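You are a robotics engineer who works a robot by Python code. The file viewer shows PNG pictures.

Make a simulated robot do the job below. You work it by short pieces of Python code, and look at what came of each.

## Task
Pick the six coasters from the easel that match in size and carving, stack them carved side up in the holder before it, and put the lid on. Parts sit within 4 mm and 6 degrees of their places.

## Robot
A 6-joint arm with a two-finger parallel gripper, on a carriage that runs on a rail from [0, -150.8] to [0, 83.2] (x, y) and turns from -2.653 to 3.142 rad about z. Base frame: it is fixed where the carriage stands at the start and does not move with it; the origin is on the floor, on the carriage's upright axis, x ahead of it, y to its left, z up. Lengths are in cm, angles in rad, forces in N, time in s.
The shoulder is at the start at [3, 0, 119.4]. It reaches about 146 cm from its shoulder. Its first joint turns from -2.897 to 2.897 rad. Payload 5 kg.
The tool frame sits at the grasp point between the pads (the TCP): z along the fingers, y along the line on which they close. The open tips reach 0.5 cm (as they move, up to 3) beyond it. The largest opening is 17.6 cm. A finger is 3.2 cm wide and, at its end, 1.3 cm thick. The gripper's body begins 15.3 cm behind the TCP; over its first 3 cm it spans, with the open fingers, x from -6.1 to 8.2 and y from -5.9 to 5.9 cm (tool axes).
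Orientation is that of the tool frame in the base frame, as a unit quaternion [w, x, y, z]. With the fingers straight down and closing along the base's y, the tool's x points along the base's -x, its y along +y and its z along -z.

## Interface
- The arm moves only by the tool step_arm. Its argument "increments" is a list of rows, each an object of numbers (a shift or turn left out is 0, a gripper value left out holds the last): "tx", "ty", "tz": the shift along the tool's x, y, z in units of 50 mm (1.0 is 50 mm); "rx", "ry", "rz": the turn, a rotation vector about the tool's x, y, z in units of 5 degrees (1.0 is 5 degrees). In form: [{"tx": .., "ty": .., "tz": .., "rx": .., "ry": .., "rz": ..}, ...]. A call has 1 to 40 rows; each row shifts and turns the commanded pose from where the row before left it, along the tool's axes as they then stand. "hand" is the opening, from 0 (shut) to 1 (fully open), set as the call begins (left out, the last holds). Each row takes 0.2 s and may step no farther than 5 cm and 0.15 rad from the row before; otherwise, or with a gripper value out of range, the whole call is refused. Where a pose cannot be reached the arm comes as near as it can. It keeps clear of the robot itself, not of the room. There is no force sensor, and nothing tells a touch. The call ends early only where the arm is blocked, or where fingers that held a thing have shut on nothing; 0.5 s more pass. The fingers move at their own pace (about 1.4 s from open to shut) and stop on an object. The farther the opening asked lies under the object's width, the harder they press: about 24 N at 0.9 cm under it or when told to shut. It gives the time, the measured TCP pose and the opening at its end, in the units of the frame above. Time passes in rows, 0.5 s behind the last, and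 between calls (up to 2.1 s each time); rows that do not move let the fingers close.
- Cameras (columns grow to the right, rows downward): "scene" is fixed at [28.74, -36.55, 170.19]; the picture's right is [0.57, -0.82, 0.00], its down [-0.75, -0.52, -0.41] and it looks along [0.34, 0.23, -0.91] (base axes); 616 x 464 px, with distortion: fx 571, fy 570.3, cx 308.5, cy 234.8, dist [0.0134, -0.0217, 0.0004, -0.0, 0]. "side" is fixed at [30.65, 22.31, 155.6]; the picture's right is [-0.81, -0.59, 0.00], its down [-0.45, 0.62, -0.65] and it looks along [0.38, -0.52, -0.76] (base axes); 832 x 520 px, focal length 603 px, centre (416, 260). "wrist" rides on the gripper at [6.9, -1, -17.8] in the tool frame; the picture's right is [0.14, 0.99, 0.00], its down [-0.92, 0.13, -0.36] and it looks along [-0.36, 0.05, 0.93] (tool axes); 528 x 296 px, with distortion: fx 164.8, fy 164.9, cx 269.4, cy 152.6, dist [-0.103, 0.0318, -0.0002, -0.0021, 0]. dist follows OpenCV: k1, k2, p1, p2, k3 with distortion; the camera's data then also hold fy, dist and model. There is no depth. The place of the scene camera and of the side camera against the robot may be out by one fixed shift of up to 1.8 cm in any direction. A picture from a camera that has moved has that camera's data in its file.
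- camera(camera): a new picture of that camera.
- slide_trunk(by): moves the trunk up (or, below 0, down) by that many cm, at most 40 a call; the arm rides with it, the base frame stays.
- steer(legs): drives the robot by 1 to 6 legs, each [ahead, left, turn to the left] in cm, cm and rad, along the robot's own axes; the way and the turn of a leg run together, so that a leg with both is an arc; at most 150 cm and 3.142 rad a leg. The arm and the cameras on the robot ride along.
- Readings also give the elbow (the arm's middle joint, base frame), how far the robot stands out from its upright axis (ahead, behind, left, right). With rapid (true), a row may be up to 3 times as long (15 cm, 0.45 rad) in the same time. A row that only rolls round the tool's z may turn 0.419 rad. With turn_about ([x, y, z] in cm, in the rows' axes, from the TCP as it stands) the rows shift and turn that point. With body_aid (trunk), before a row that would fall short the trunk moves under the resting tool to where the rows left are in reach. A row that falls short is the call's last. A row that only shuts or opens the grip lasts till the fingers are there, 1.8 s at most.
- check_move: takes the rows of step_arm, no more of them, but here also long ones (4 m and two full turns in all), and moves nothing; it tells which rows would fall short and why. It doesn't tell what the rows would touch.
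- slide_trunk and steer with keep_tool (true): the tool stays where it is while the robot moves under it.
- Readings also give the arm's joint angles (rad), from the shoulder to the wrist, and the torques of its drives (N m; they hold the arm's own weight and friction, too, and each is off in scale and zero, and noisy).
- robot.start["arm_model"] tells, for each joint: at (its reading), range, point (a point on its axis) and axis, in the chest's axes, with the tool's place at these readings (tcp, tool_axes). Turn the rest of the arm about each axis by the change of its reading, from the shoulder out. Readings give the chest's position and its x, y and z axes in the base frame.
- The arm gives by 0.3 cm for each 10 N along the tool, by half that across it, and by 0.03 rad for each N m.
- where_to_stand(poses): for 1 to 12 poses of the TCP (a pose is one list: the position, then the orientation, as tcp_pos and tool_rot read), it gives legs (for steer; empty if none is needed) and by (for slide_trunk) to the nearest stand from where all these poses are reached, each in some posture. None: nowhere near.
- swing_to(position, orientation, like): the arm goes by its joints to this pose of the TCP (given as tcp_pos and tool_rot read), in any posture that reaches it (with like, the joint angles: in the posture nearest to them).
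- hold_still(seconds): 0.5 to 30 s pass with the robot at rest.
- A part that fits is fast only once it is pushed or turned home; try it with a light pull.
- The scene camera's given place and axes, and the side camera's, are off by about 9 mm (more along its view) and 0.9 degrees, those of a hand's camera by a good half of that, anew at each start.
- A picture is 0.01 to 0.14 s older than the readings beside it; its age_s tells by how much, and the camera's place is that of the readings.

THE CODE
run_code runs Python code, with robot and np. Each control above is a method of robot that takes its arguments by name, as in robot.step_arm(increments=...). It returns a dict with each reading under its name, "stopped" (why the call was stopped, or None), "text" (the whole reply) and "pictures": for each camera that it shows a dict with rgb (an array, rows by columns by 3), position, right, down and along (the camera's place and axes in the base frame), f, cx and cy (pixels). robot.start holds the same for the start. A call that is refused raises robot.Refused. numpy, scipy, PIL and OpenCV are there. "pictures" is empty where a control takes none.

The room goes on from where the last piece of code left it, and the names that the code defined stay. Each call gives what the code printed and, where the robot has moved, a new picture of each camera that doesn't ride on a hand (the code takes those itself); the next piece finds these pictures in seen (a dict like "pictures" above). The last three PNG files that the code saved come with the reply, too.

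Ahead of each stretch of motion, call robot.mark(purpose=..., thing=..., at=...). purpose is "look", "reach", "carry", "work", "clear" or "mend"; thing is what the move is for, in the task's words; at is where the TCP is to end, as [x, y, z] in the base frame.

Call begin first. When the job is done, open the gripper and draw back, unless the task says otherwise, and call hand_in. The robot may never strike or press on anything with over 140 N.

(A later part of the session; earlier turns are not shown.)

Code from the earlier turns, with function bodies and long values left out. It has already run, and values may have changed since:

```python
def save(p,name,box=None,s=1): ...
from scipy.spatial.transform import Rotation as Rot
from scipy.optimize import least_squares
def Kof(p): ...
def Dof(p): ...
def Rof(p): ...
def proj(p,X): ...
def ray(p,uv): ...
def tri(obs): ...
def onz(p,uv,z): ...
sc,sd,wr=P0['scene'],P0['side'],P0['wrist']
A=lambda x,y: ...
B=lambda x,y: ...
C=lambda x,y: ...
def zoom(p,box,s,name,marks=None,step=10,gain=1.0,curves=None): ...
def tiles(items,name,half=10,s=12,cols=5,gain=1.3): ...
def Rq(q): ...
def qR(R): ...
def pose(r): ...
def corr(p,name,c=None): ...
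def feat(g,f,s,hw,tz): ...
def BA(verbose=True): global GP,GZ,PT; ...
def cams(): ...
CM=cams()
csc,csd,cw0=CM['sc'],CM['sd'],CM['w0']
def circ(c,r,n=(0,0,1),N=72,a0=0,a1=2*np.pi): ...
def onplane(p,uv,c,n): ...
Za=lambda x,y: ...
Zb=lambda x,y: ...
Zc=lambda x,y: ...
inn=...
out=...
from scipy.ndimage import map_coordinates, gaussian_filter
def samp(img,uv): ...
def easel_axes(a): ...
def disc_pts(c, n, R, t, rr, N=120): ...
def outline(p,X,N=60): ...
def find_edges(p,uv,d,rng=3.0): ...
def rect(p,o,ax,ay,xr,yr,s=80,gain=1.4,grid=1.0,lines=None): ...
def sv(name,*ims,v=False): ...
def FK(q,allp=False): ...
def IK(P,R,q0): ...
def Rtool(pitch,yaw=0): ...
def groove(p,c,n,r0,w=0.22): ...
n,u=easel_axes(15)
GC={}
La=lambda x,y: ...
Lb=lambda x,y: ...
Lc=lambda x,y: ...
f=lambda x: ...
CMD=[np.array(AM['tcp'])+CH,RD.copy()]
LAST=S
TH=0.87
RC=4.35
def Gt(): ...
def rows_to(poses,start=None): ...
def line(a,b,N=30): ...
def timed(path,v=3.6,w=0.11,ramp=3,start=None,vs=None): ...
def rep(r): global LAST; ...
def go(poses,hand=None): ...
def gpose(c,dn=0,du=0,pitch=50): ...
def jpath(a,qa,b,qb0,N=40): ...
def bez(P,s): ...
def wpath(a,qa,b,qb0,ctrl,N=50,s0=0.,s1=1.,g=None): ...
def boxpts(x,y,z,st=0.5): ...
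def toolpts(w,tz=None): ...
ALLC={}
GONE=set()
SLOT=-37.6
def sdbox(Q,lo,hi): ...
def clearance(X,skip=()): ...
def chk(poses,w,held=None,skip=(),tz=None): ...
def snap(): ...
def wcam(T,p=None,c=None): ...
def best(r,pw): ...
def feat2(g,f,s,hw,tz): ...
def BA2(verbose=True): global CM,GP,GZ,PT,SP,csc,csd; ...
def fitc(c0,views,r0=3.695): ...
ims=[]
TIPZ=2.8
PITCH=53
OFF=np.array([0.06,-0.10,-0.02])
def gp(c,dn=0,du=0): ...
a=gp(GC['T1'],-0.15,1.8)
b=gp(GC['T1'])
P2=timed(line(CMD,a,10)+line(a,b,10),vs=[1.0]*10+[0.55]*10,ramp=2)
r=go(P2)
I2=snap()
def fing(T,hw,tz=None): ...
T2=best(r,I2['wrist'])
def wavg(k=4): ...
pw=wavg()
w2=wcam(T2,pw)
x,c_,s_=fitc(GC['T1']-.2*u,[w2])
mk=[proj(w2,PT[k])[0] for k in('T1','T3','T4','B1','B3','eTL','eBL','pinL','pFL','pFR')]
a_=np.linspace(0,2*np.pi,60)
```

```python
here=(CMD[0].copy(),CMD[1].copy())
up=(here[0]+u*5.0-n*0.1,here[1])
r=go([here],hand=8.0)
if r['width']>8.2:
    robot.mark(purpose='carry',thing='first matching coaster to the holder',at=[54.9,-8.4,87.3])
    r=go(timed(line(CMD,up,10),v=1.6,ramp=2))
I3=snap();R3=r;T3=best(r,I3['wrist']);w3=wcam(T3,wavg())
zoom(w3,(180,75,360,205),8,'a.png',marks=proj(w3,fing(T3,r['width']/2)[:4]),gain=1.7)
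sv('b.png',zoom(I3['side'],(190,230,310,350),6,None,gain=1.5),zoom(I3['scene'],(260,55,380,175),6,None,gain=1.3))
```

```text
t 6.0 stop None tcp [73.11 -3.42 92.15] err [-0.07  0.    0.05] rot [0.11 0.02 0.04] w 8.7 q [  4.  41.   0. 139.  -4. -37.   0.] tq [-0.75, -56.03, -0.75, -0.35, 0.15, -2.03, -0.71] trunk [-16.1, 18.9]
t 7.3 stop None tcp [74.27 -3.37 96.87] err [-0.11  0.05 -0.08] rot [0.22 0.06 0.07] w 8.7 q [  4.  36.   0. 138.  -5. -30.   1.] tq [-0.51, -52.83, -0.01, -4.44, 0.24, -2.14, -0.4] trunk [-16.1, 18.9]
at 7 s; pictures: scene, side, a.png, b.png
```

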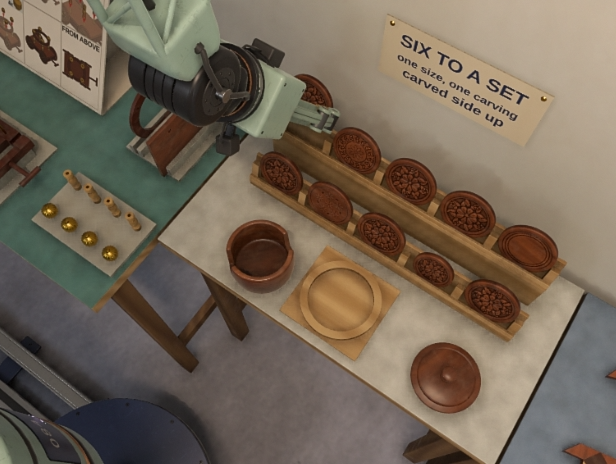

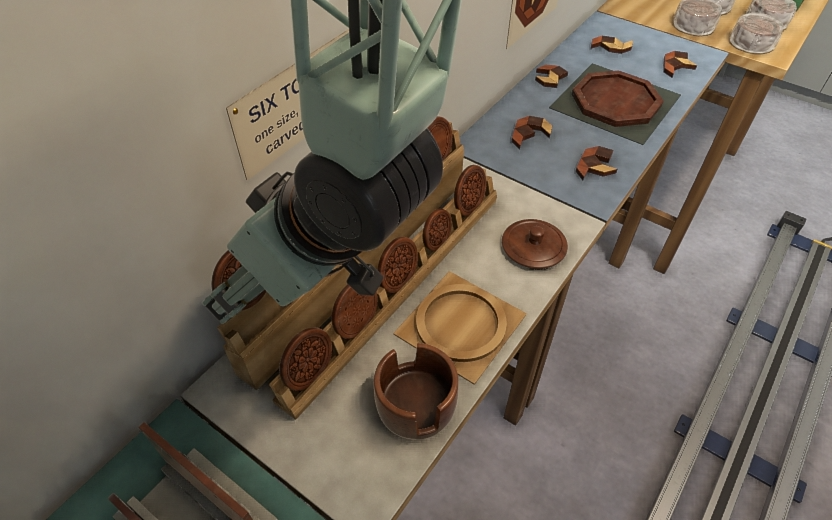

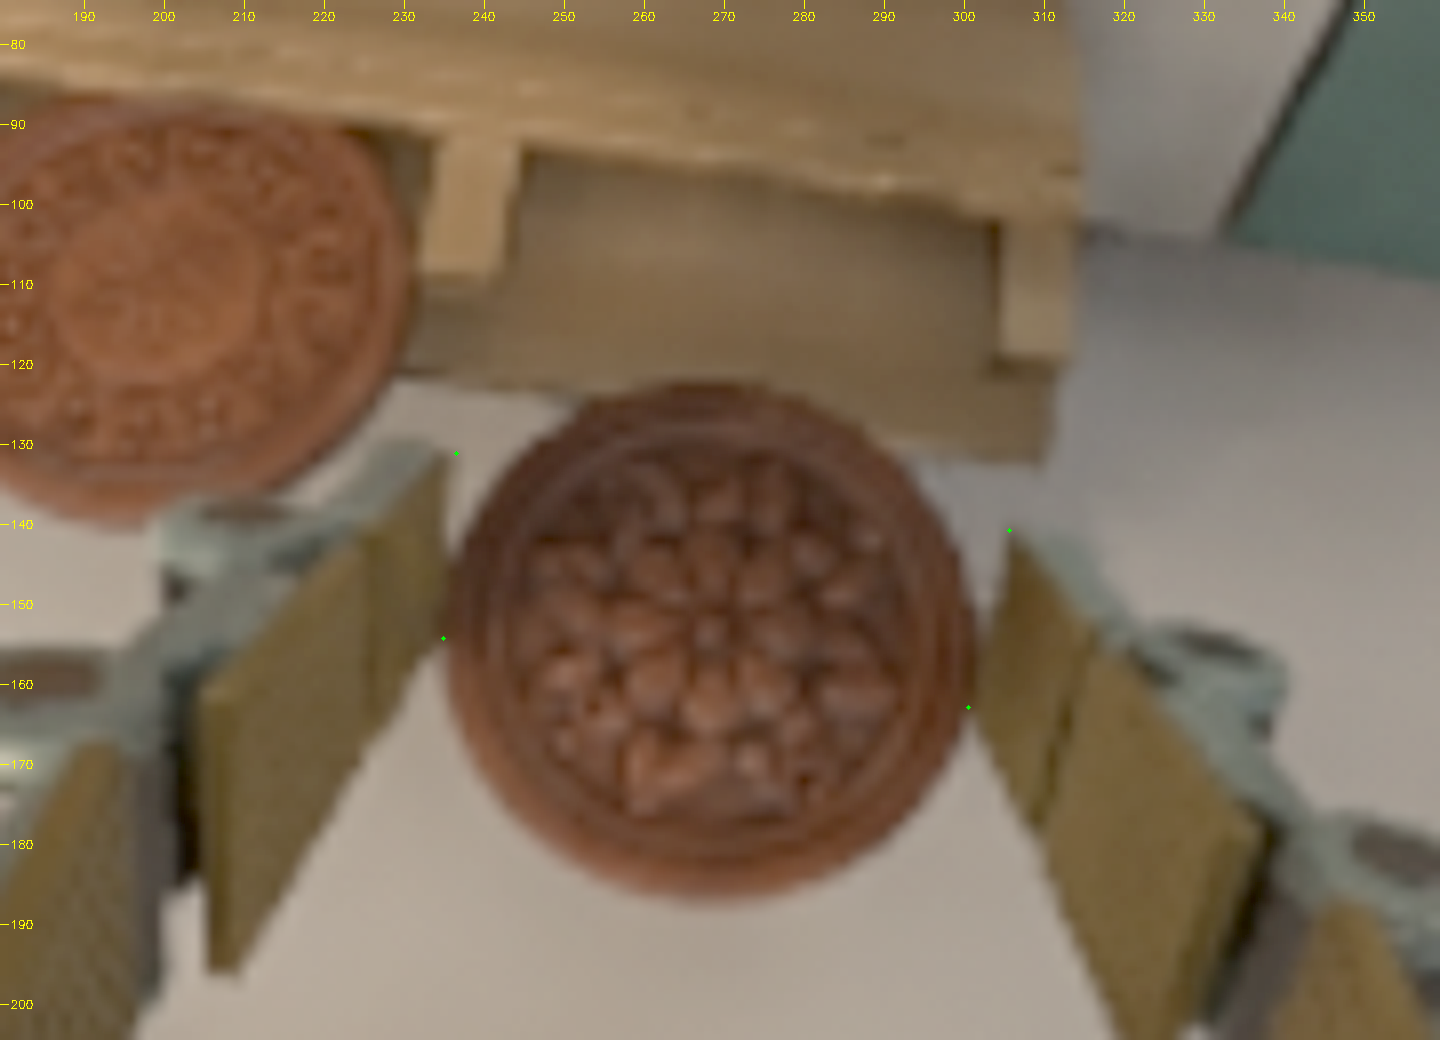

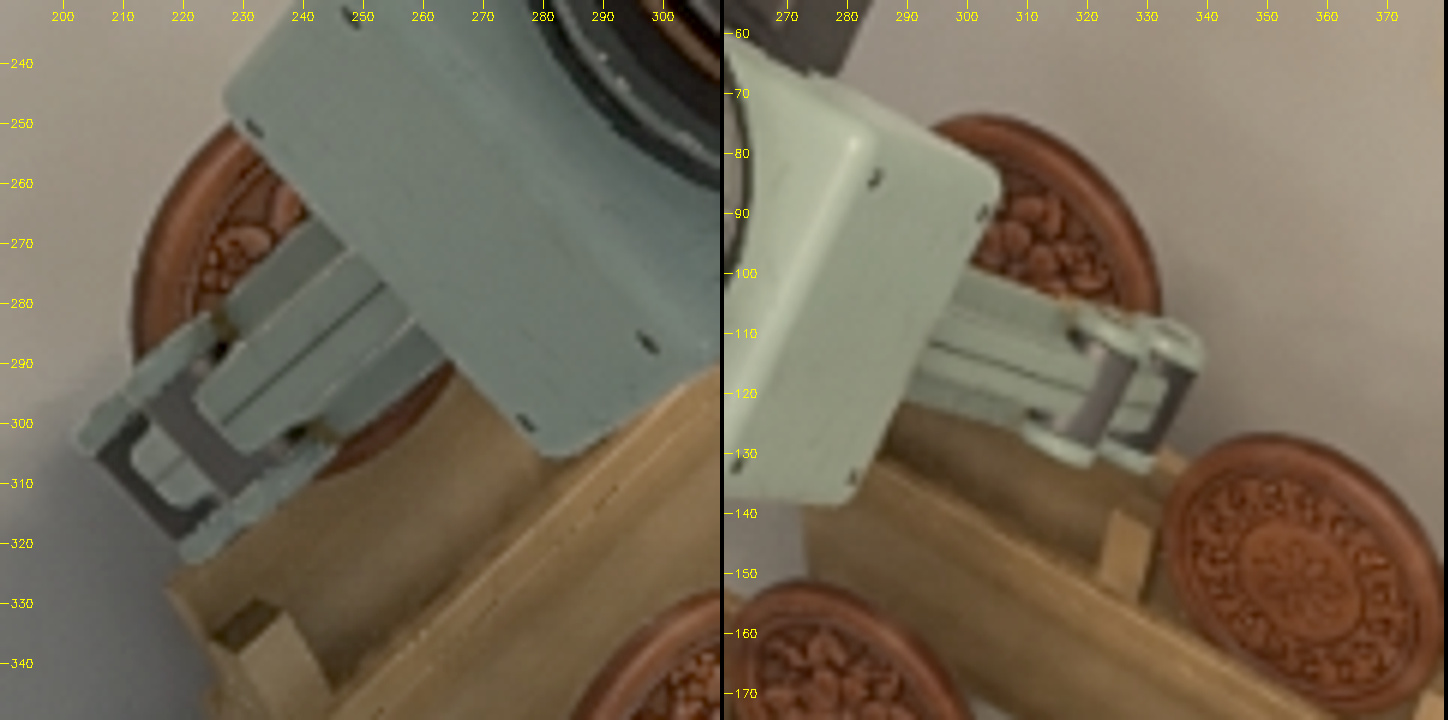

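```python
GONE.add('T1')
HOBS={'in':[(v,uv) for v,(p,uv) in zip(('sc','sd','w0'),inn)],'out':[(v,uv) for v,(p,uv) in zip(('sc','sd','w0'),out)]}
def torus_res(p,uv,c,Rm,rr,inner):
    d=ray(p,uv); X=circ(c,Rm,N=721)-p['position']
    return np.sqrt(np.clip((X*X).sum(1)[None]-(d@X.T)**2,0,None)).min(1)-rr
def fitH(views=None):
    f=lambda x:np.concatenate([torus_res(CM[v],uv,x[:3],x[3],x[4],k=='in') for k in HOBS for v,uv in HOBS[k] if views is None or v in views])
    o=least_squares(f,[54.2,-9.3,84.9,5.04,.35],loss='soft_l1',f_scale=.05);print('holder',o.x.round(2),np.std(o.fun).round(3));return o.x
fitH(('sc','sd'));hx=fitH();H=np.r_[hx[:3],hx[3]-hx[4],hx[3]+hx[4]];HT=hx[2]+hx[4]
for nm,v,uv in[('sd','sd',Zb(349,162)),('sd','sd',Zb(572,105)),('sd','sd',Zb(556,800)),('sd','sd',Zb(787,738)),('w','w0',Zc(675,210)),('w','w0',Zc(785,370)),('w','w0',Zc(230,650)),('w','w0',Zc(350,778)),('sc','sc',Za(148,497)),('sc','sc',Za(200,675)),('sc','sc',Za(772,315)),('sc','sc',Za(830,497))]:
    X=onz(CM[v],uv,H[2]+.2)[0]; d=X[:2]-H[:2]; print(nm,'r',np.hypot(*d).round(2),'ang',np.degrees(np.arctan2(d[1],d[0])).round(1))
print('board',tri([(csc,(211,76.5)),(CM['w0'],(420,153.5))]),tri([(csc,(146,144.5)),(CM['w0'],(459,78.5))]))
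Rg=Rtool(PITCH); nt=Rg.T@n; ut=Rg.T@u
def toolpts(w,tz=None):
    tz=TIPZ if tz is None else tz; L=[]
    for s in(1,-1):
        L+=[boxpts((-1.6,1.6),(s*w/2,s*(w/2+1.3)),(tz-3.4,tz),.25),boxpts((-1.7,1.7),(s*w/2,s*(w/2+2.9)),(-15,tz-3.4),1)]
    L+=[boxpts((-6.1,9.5),(-6,6),(-24,-15.3),2),boxpts((-10.5,-6),(-3.5,3.5),(-25,-18.3),2)]
    return np.vstack(L)
ct=Gt()-0.17*ut
HELD=disc_pts(ct,nt,RC,TH,.1,N=40)
def hpose(z,c=None,du=0):
    R=Rtool(PITCH+75,SLOT+90); c=ct if c is None else c
    return (np.array([H[0],H[1],z])+R@ut*du-R@c,R)
ab=hpose(HT+2.2); e=ab[0]+ab[1]@Gt(); s_=CMD[0]+CMD[1]@Gt()
path,Q=wpath(CMD,LAST['joint angles'],ab,[0,.8,0,2.1,-.6,.7,-.2],[s_+[-4,0,3],e+[1,0,9]],s1=.97)
P3=timed(path,v=2.8,w=0.1); chk(P3,8.7,HELD); print(np.degrees(Q[-1]).round(),(ab[1]@nt).round(3))
print(robot.check_move(increments=rows_to(P3))['text'])
```

```text
holder [54.24 -9.25 84.98  5.05  0.35] 0.045
holder [54.24 -9.27 84.96  5.04  0.36] 0.093
sd r 4.84 ang -18.4
sd r 4.83 ang -55.7
sd r 5.18 ang 125.4
sd r 5.17 ang 158.8
w r 5.04 ang 161.4
w r 5.06 ang 124.2
w r 5.46 ang -55.0
w r 5.18 ang -21.2
sc r 4.94 ang 125.9
sc r 4.97 ang 160.3
sc r 4.98 ang -21.2
sc r 5.01 ang -56.8
board (array([74.21344766, 15.36350557, 90.34914734]), [array([0. , 0.3]), array([0.1, 0.2])]) (array([57.57630681, 16.06460207, 89.54032306]), [array([-0.2, -0.6]), array([-0.5, -0.3])])
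[76.5 -3.4 95.5] (np.float64(1.98), 'T2') (np.float64(0.64), 'boardT')
[75.7 -3.5 95.9] (np.float64(2.58), 'T2') (np.float64(1.7), 'boardT')
[74.2 -3.8 96.3] (np.float64(3.51), 'T2') (np.float64(3.29), 'T2')
[72.3 -4.2 96.6] (np.float64(4.44), 'T2') (np.float64(4.49), 'T2')
[70.2 -4.7 96.6] (np.float64(5.58), 'T2') (np.float64(4.62), 'B1')
[68.2 -5.2 96.5] (np.float64(6.89), 'T2') (np.float64(5.63), 'B1')
[66.2 -5.8 96.3] (np.float64(8.27), 'T2') (np.float64(7.15), 'B1')
[64.3 -6.3 95.9] (np.float64(9.02), 'B2') (np.float64(7.39), 'holder')
[62.6 -6.8 95.4] (np.float64(8.91), 'B2') (np.float64(6.83), 'holder')
[61.  -7.3 94.8] (np.float64(8.85), 'holder') (np.float64(6.59), 'holder')
[59.6 -7.7 94.1] (np.float64(8.16), 'holder') (np.float64(6.53), 'holder')
[58.3 -8.1 93.4] (np.float64(7.29), 'holder') (np.float64(6.27), 'holder')
[57.3 -8.4 92.6] (np.float64(6.47), 'holder') (np.float64(5.8), 'holder')
[56.3 -8.6 91.7] (np.float64(5.65), 'holder') (np.float64(5.19), 'holder')
[55.6 -8.8 90.8] (np.float64(4.81), 'holder') (np.float64(4.46), 'holder')
[55.  -9.  89.8] (np.float64(3.92), 'holder') (np.float64(3.69), 'holder')
[54.6 -9.1 88.9] (np.float64(3.14), 'holder') (np.float64(3.0), 'holder')
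[54.4 -9.1 88.1] (np.float64(2.47), 'holder') (np.float64(2.37), 'holder')
[54.3 -9.1 87.5] (np.float64(1.95), 'holder') (np.float64(1.82), 'holder')
[ -7.  46.   0. 121. -36.  48. -13.] [ 0.  0. -1.]
every row is in reach
at 7 s; pictures: scene, side
```

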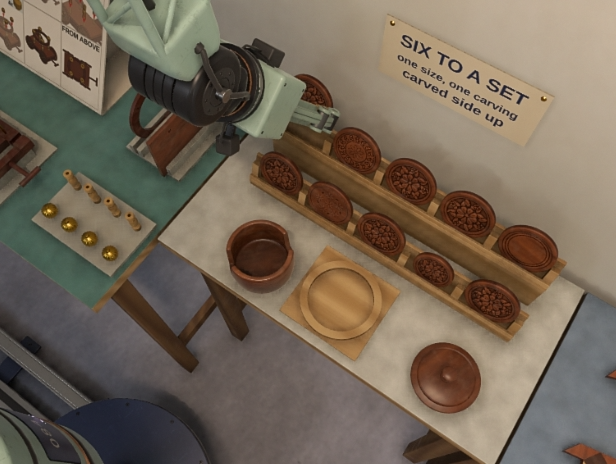

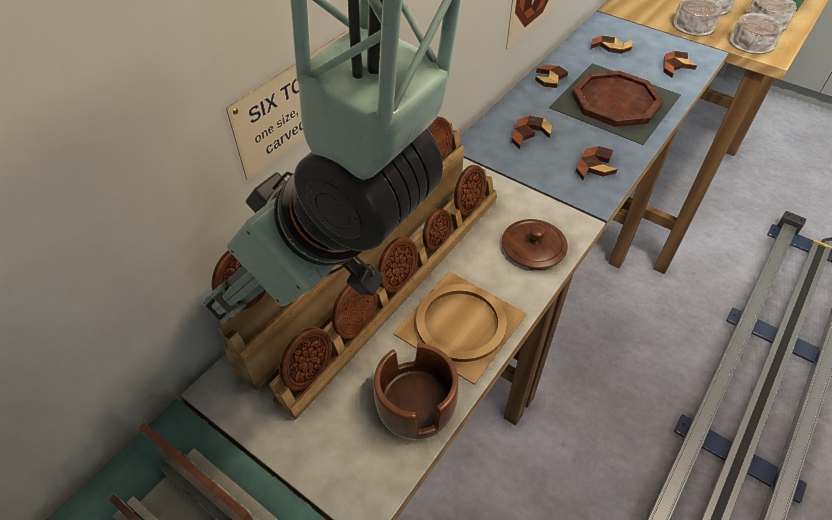

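```python
r=go(P3); I4=snap();R4=r;T4=best(r,I4['wrist']);pw4=wavg();w4=wcam(T4,pw4)
def hcurves(p): return [proj(p,circ(H[:3],rr_,N=60)) for rr_ in(H[3],H[4])]
zoom(w4,(190,95,350,225),8,'a.png',curves=hcurves(w4),gain=1.7)
a=dict(csd);a['rgb']=I4['side']['rgb'];b=dict(csc);b['rgb']=I4['scene']['rgb']
sv('b.png',zoom(a,(355,310,475,450),6,None,gain=1.5,marks=proj(a,fing(T4,4.4))),zoom(b,(200,175,320,305),6,None,gain=1.4,marks=proj(b,fing(T4,4.4))))
zoom(w4,(0,0,528,296),3,'c.png',step=20,gain=1.4,marks=[proj(w4,PT[k])[0] for k in PT if (PT[k]-w4['position'])@w4['along']>8])
```

```text
t 10.2 stop stopped in row 13: the held thing left the tool; the commanded pose is now the measured one tcp [57.88 -7.96 96.27] err [2.94 0.4  5.96] rot [ 12.49 -22.93 -15.06] w 8.0 q [  1.  33.   0. 128. -28.  28.  -9.] tq [-0.58, -51.65, -0.47, -4.42, -0.34, 0.45, -0.25] trunk [-16.1, 18.9]
t: 10.2
tcp_pos: [57.88, -7.96, 96.27]
tool_rot: [-0.088, -0.296, 0.947, -0.092]
width: 8.0
joint angles: [0.009, 0.572, 0.0, 2.238, -0.497, 0.497, -0.159]
joint torques: [-0.58, -51.65, -0.47, -4.42, -0.34, 0.45, -0.25]
elbow: [42.04, -0.21, 171.72]
joints allow a turn about the tool's z of: [3.142, -2.793]
trunk travel left (down, up): [-16.1, 18.9]
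robot x, y, heading: [0.07, -0.02, -0.002]
stands out: [68.4, 24.7, 106.2, 173.8]
chest position: [0.11, 0.04, 119.57]
chest axes: [[1.0, 0.0, 0.0003], [0.0, 1.0, 0.0001], [-0.0003, -0.0001, 1.0]]
stopped in row 13: the held thing left the tool; the commanded pose is now the measured one
at 10 s; pictures: scene, side, a.png, b.png, c.png
```

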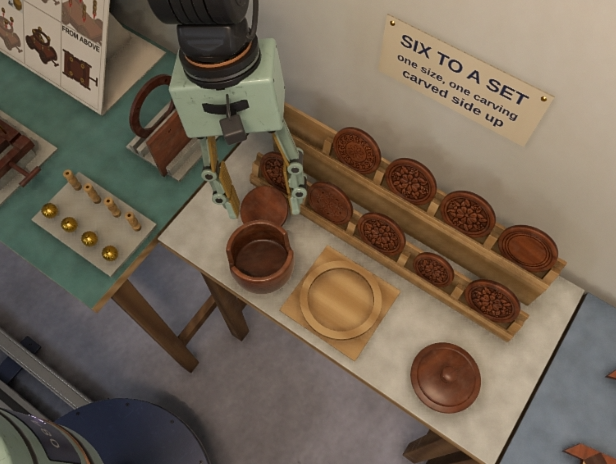

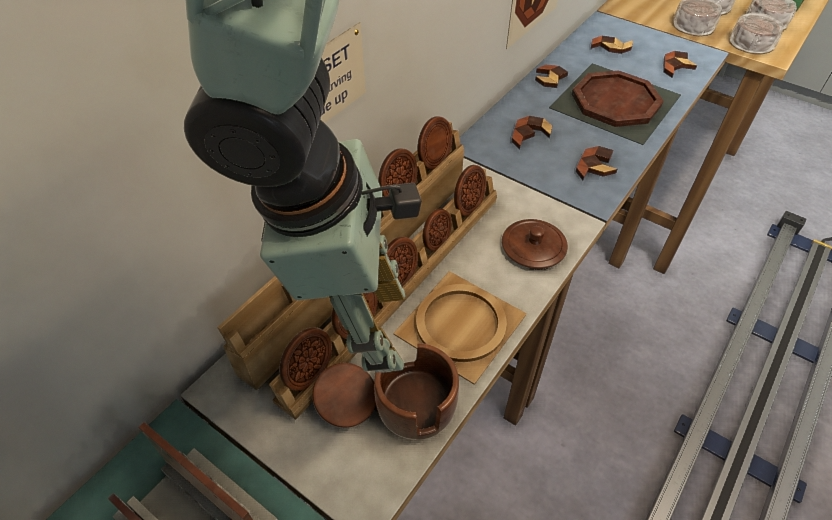

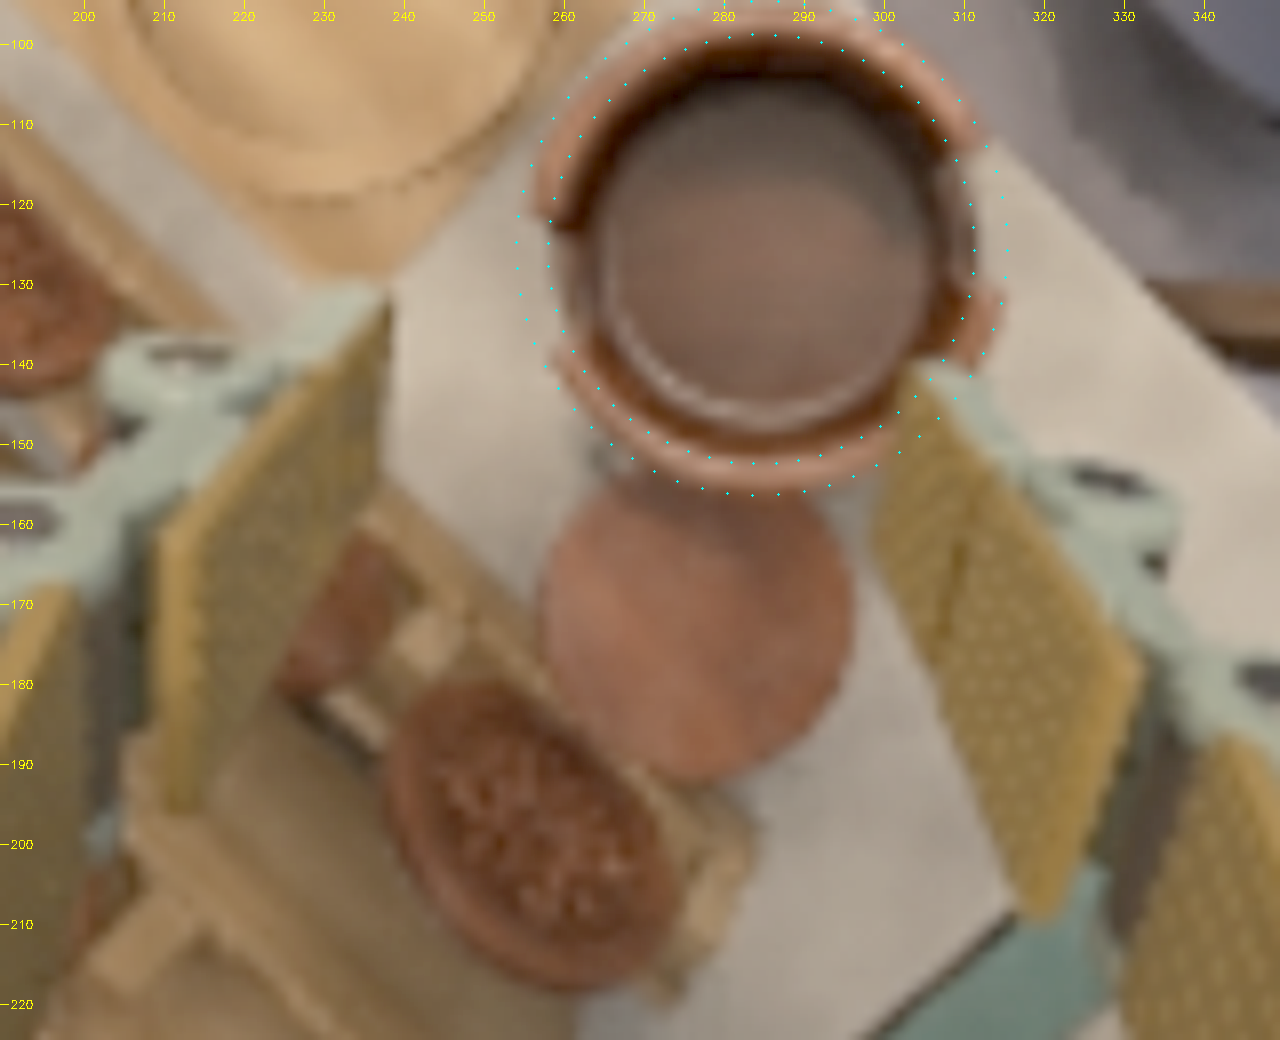

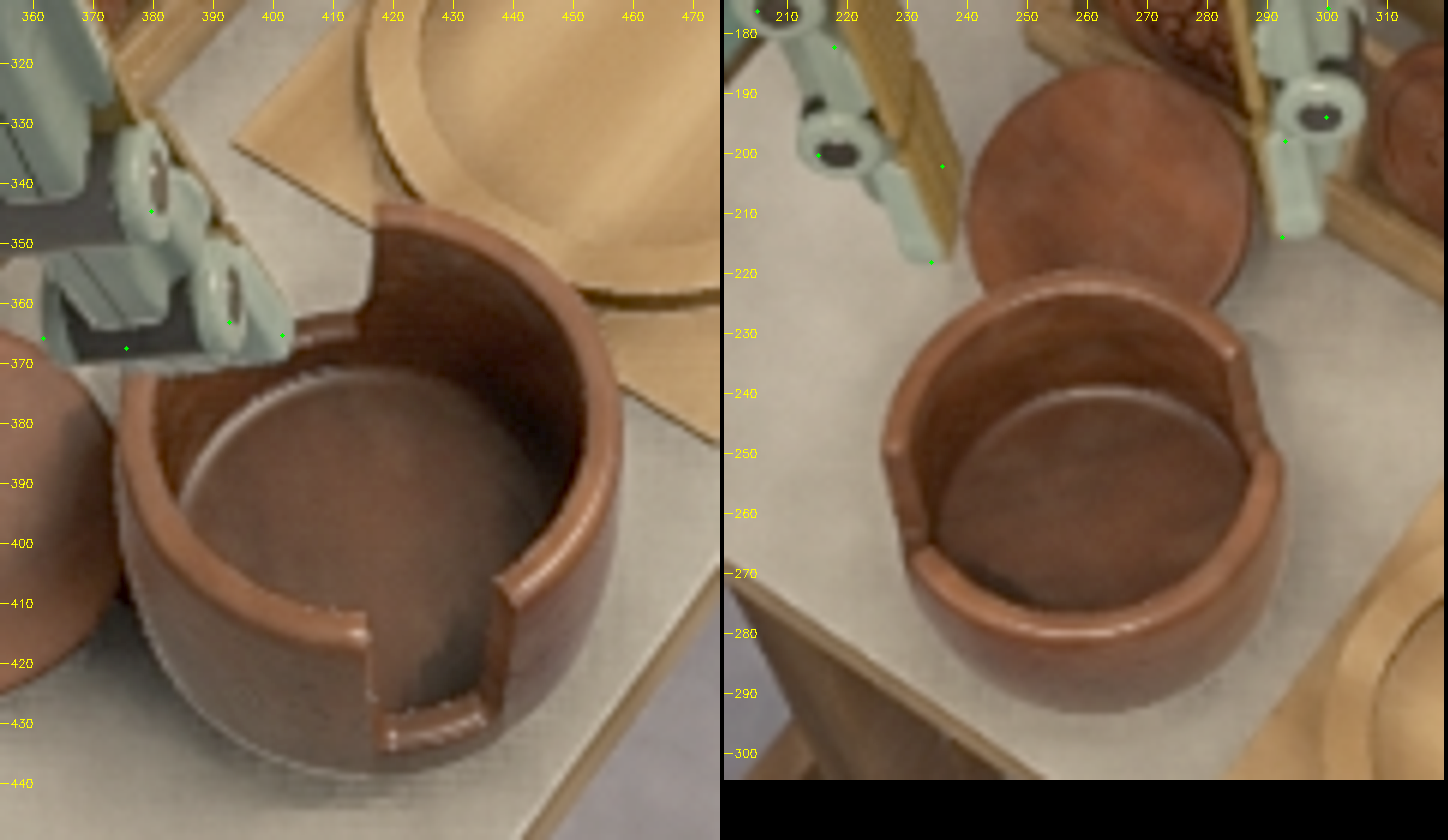

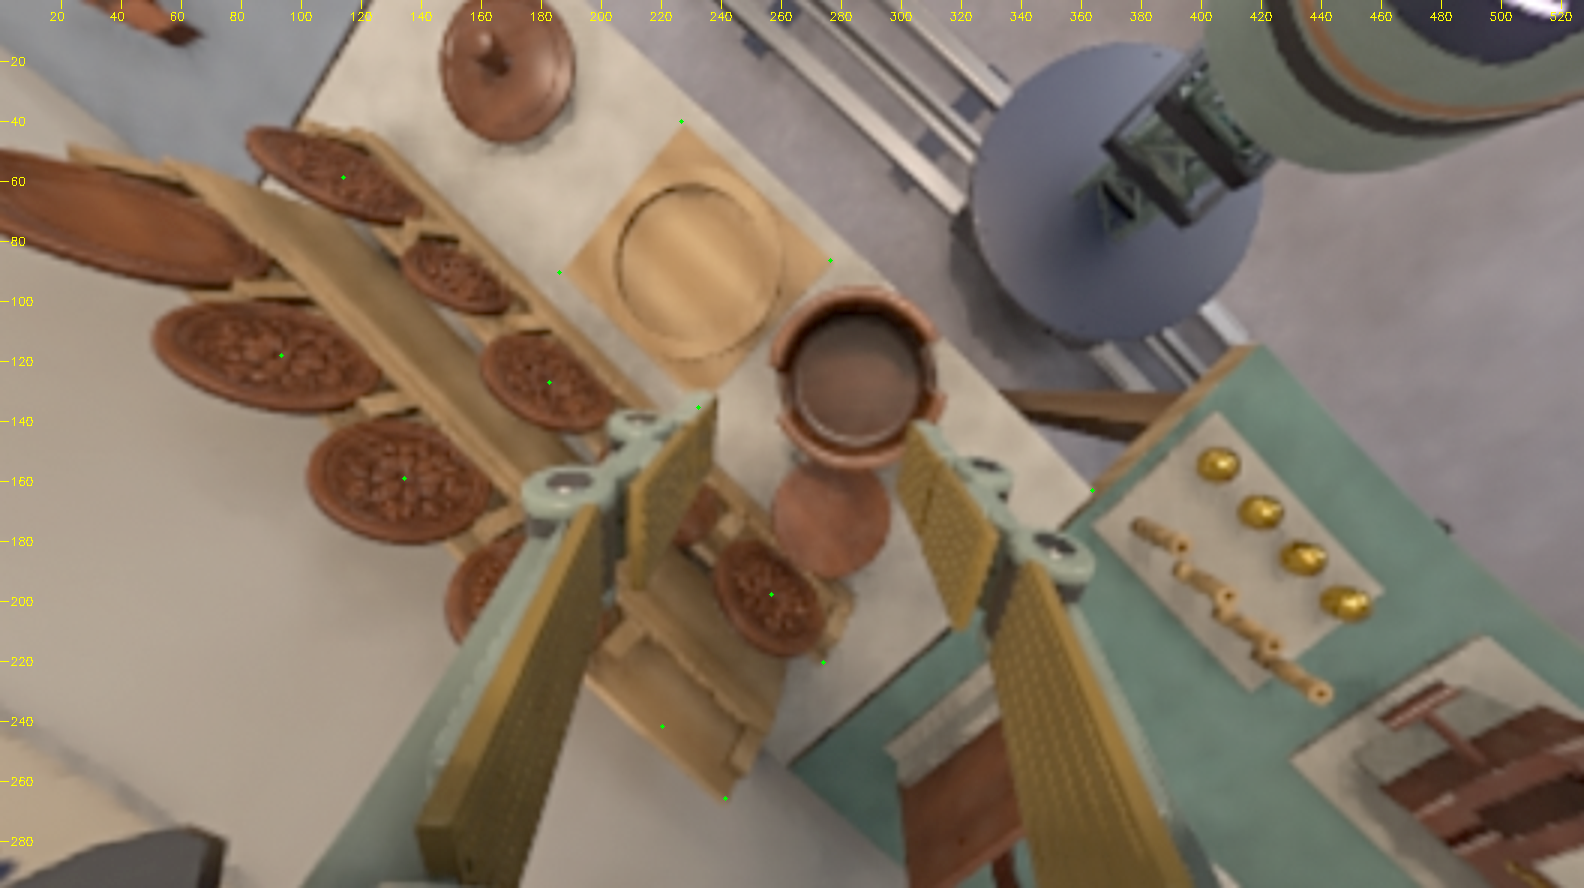

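```python
CMD[0],CMD[1]=pose(r)
def avg(c,k=4):
    ps=[robot.camera(camera=c)['pictures'][c] for _ in range(k)]
    p=dict(ps[-1]);p['rgb']=np.mean([q['rgb'] for q in ps],0).round().astype(np.uint8);return p
def look(r=None):
    r=r or LAST; pw=avg('wrist'); T=best(r,pw); a=dict(csc);a['rgb']=avg('scene')['rgb'];b=dict(csd);b['rgb']=avg('side')['rgb']
    return a,b,wcam(T,pw),T,pw
a4,b4,w4,T4,pw4=look(); print(T4[0],pw4['position'],I4['wrist']['position'])
zoom(a4,(225,165,305,245),13,'a.png',gain=1.5)
zoom(b4,(290,345,395,440),11,'b.png',gain=1.6)
d1=np.abs(a4['rgb'].astype(float)*sc['rgb'][300:].mean()/a4['rgb'][300:].mean()-sc['rgb']).clip(0,60)*4
d2=np.abs(b4['rgb'].astype(float)*sd['rgb'][:,500:].mean()/b4['rgb'][:,500:].mean()-sd['rgb']).clip(0,60)*4
sv('c.png',zoom(d1.astype(np.uint8),(200,130,400,310),4,None),zoom(d2.astype(np.uint8),(270,280,470,460),4,None))
```

```text
[57.86800812 -7.92906681 96.19582452] [ 54.87  -8.43 114.98] [ 54.87  -8.43 114.98]
at 10 s; pictures: a.png, b.png, c.png
```

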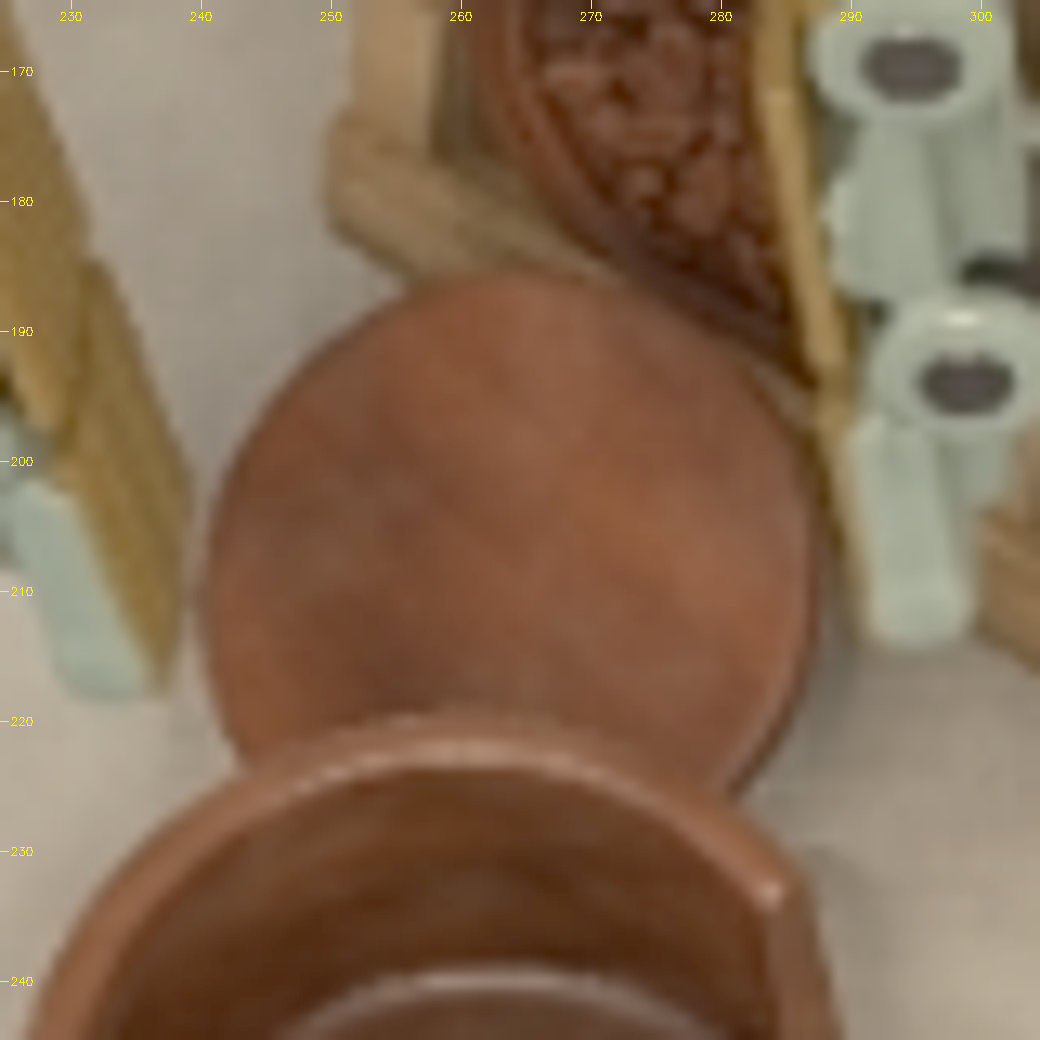

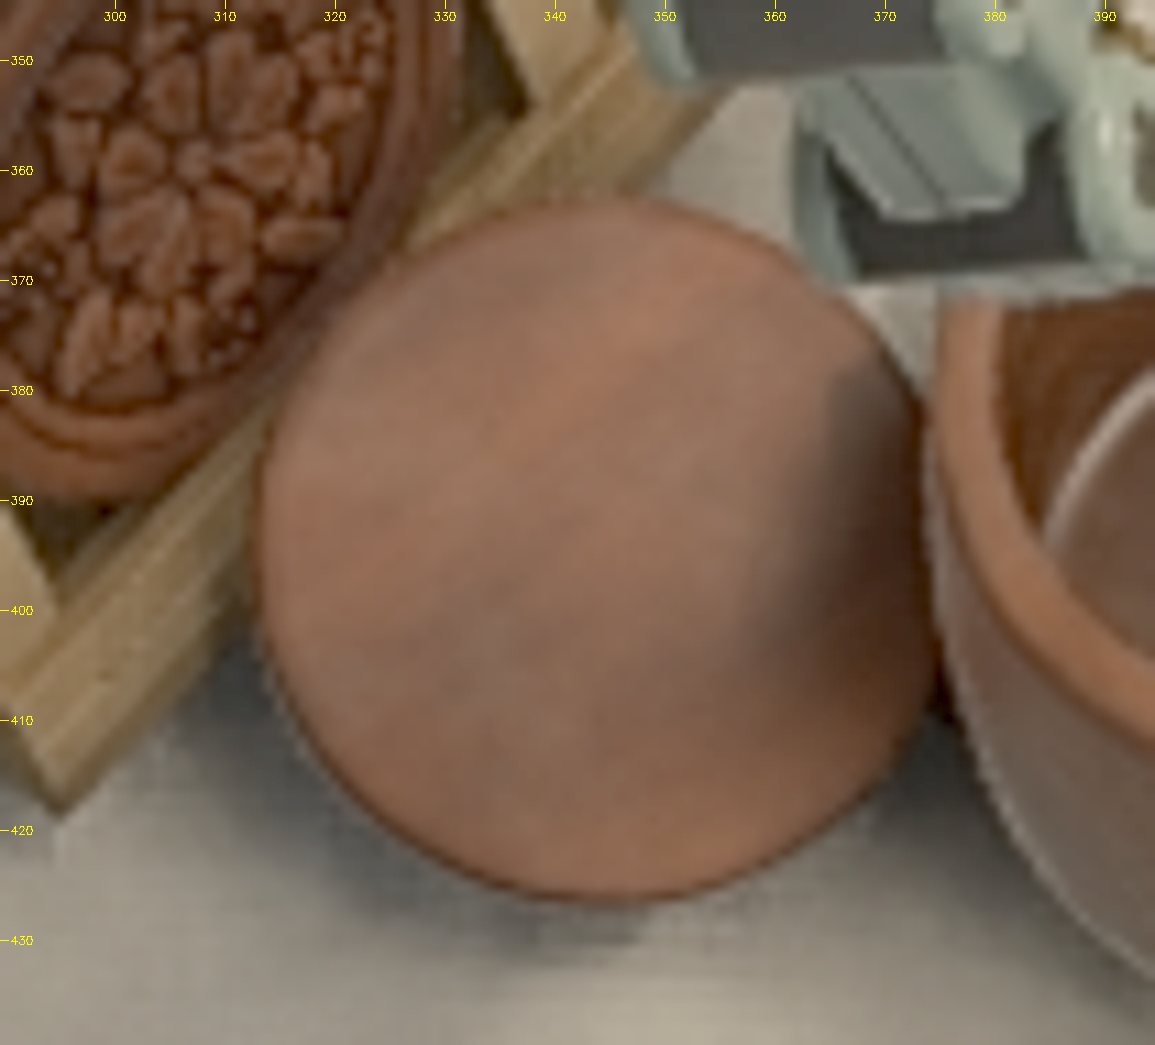

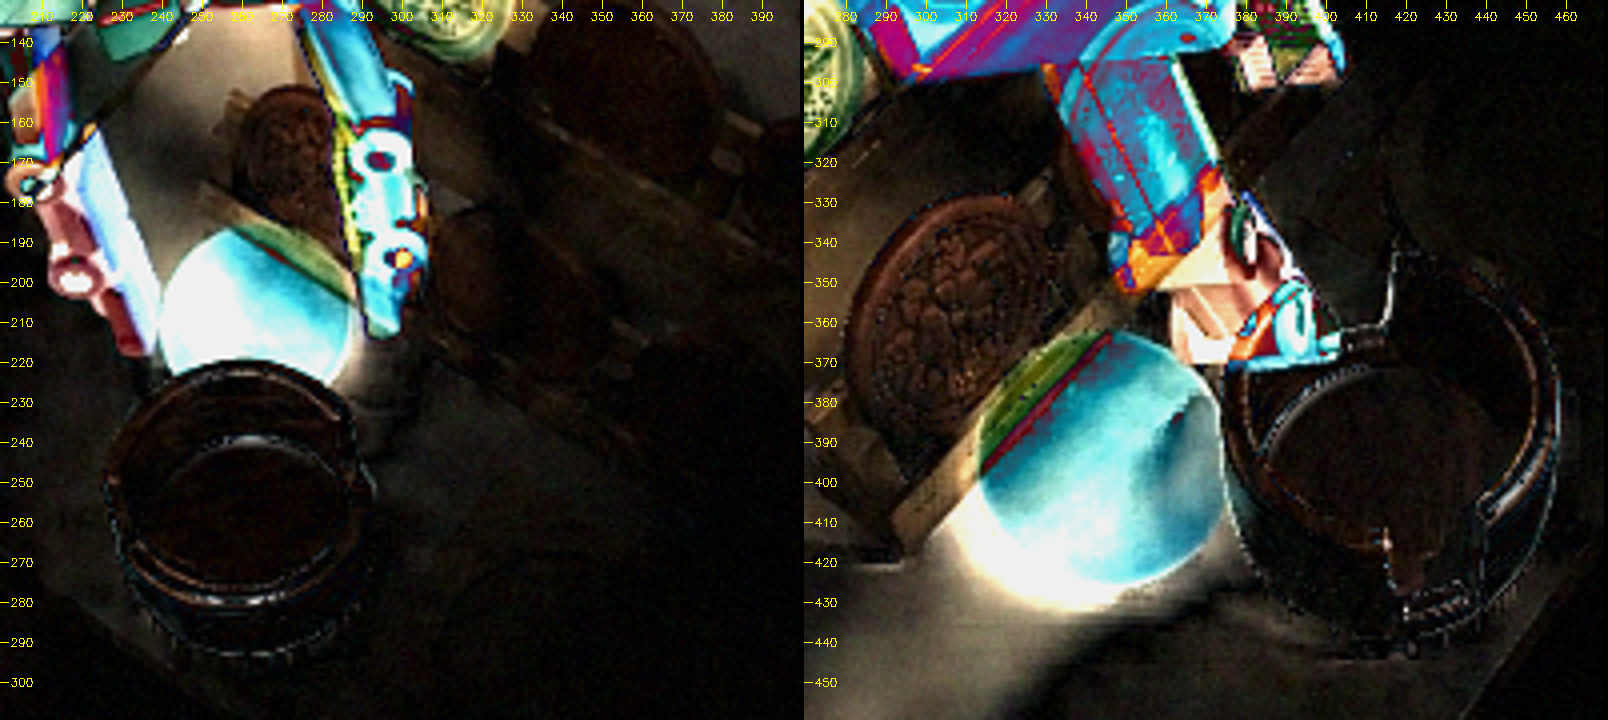

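```python
it=[(k,w4,proj(w4,PT[k])[0]) for k in('pFR','pNR','pNL','tabNL','T3','T4','B1','B3')]
for c_,nm in((a4,'sc'),(b4,'sd')):
  for s_ in(1,-1):
    for f_ in('hub1','hub2'):
        if nm=='sd' and s_<0: continue
        it.append((nm+f_+str(s_),c_,proj(c_,T4[0]+T4[1]@feat2(GP,f_,s_,4.08,2.88))[0]))
tiles(it,'a.png',half=11,s=13,gain=1.5)
print([(a,np.round(c,1)) for a,b,c in it])
zoom(w4,(170,85,370,225),8,'b.png',gain=1.5)
```

```text
[('pFR', array([186.1,  90.2])), ('pNR', array([226.6,  40.1])), ('pNL', array([276.5,  86.3])), ('tabNL', array([363.8, 163. ])), ('T3', array([134.3, 158.8])), ('T4', array([ 93.4, 117.9])), ('B1', array([256.7, 197.8])), ('B3', array([182.6, 126.9])), ('schub11', array([217.7, 200.6])), ('schub21', array([207.6, 176.7])), ('schub1-1', array([297.7, 194.6])), ('schub2-1', array([293.5, 169.8])), ('sdhub11', array([393. , 360.8])), ('sdhub21', array([380.1, 342.1]))]
at 10 s; pictures: a.png, b.png
```

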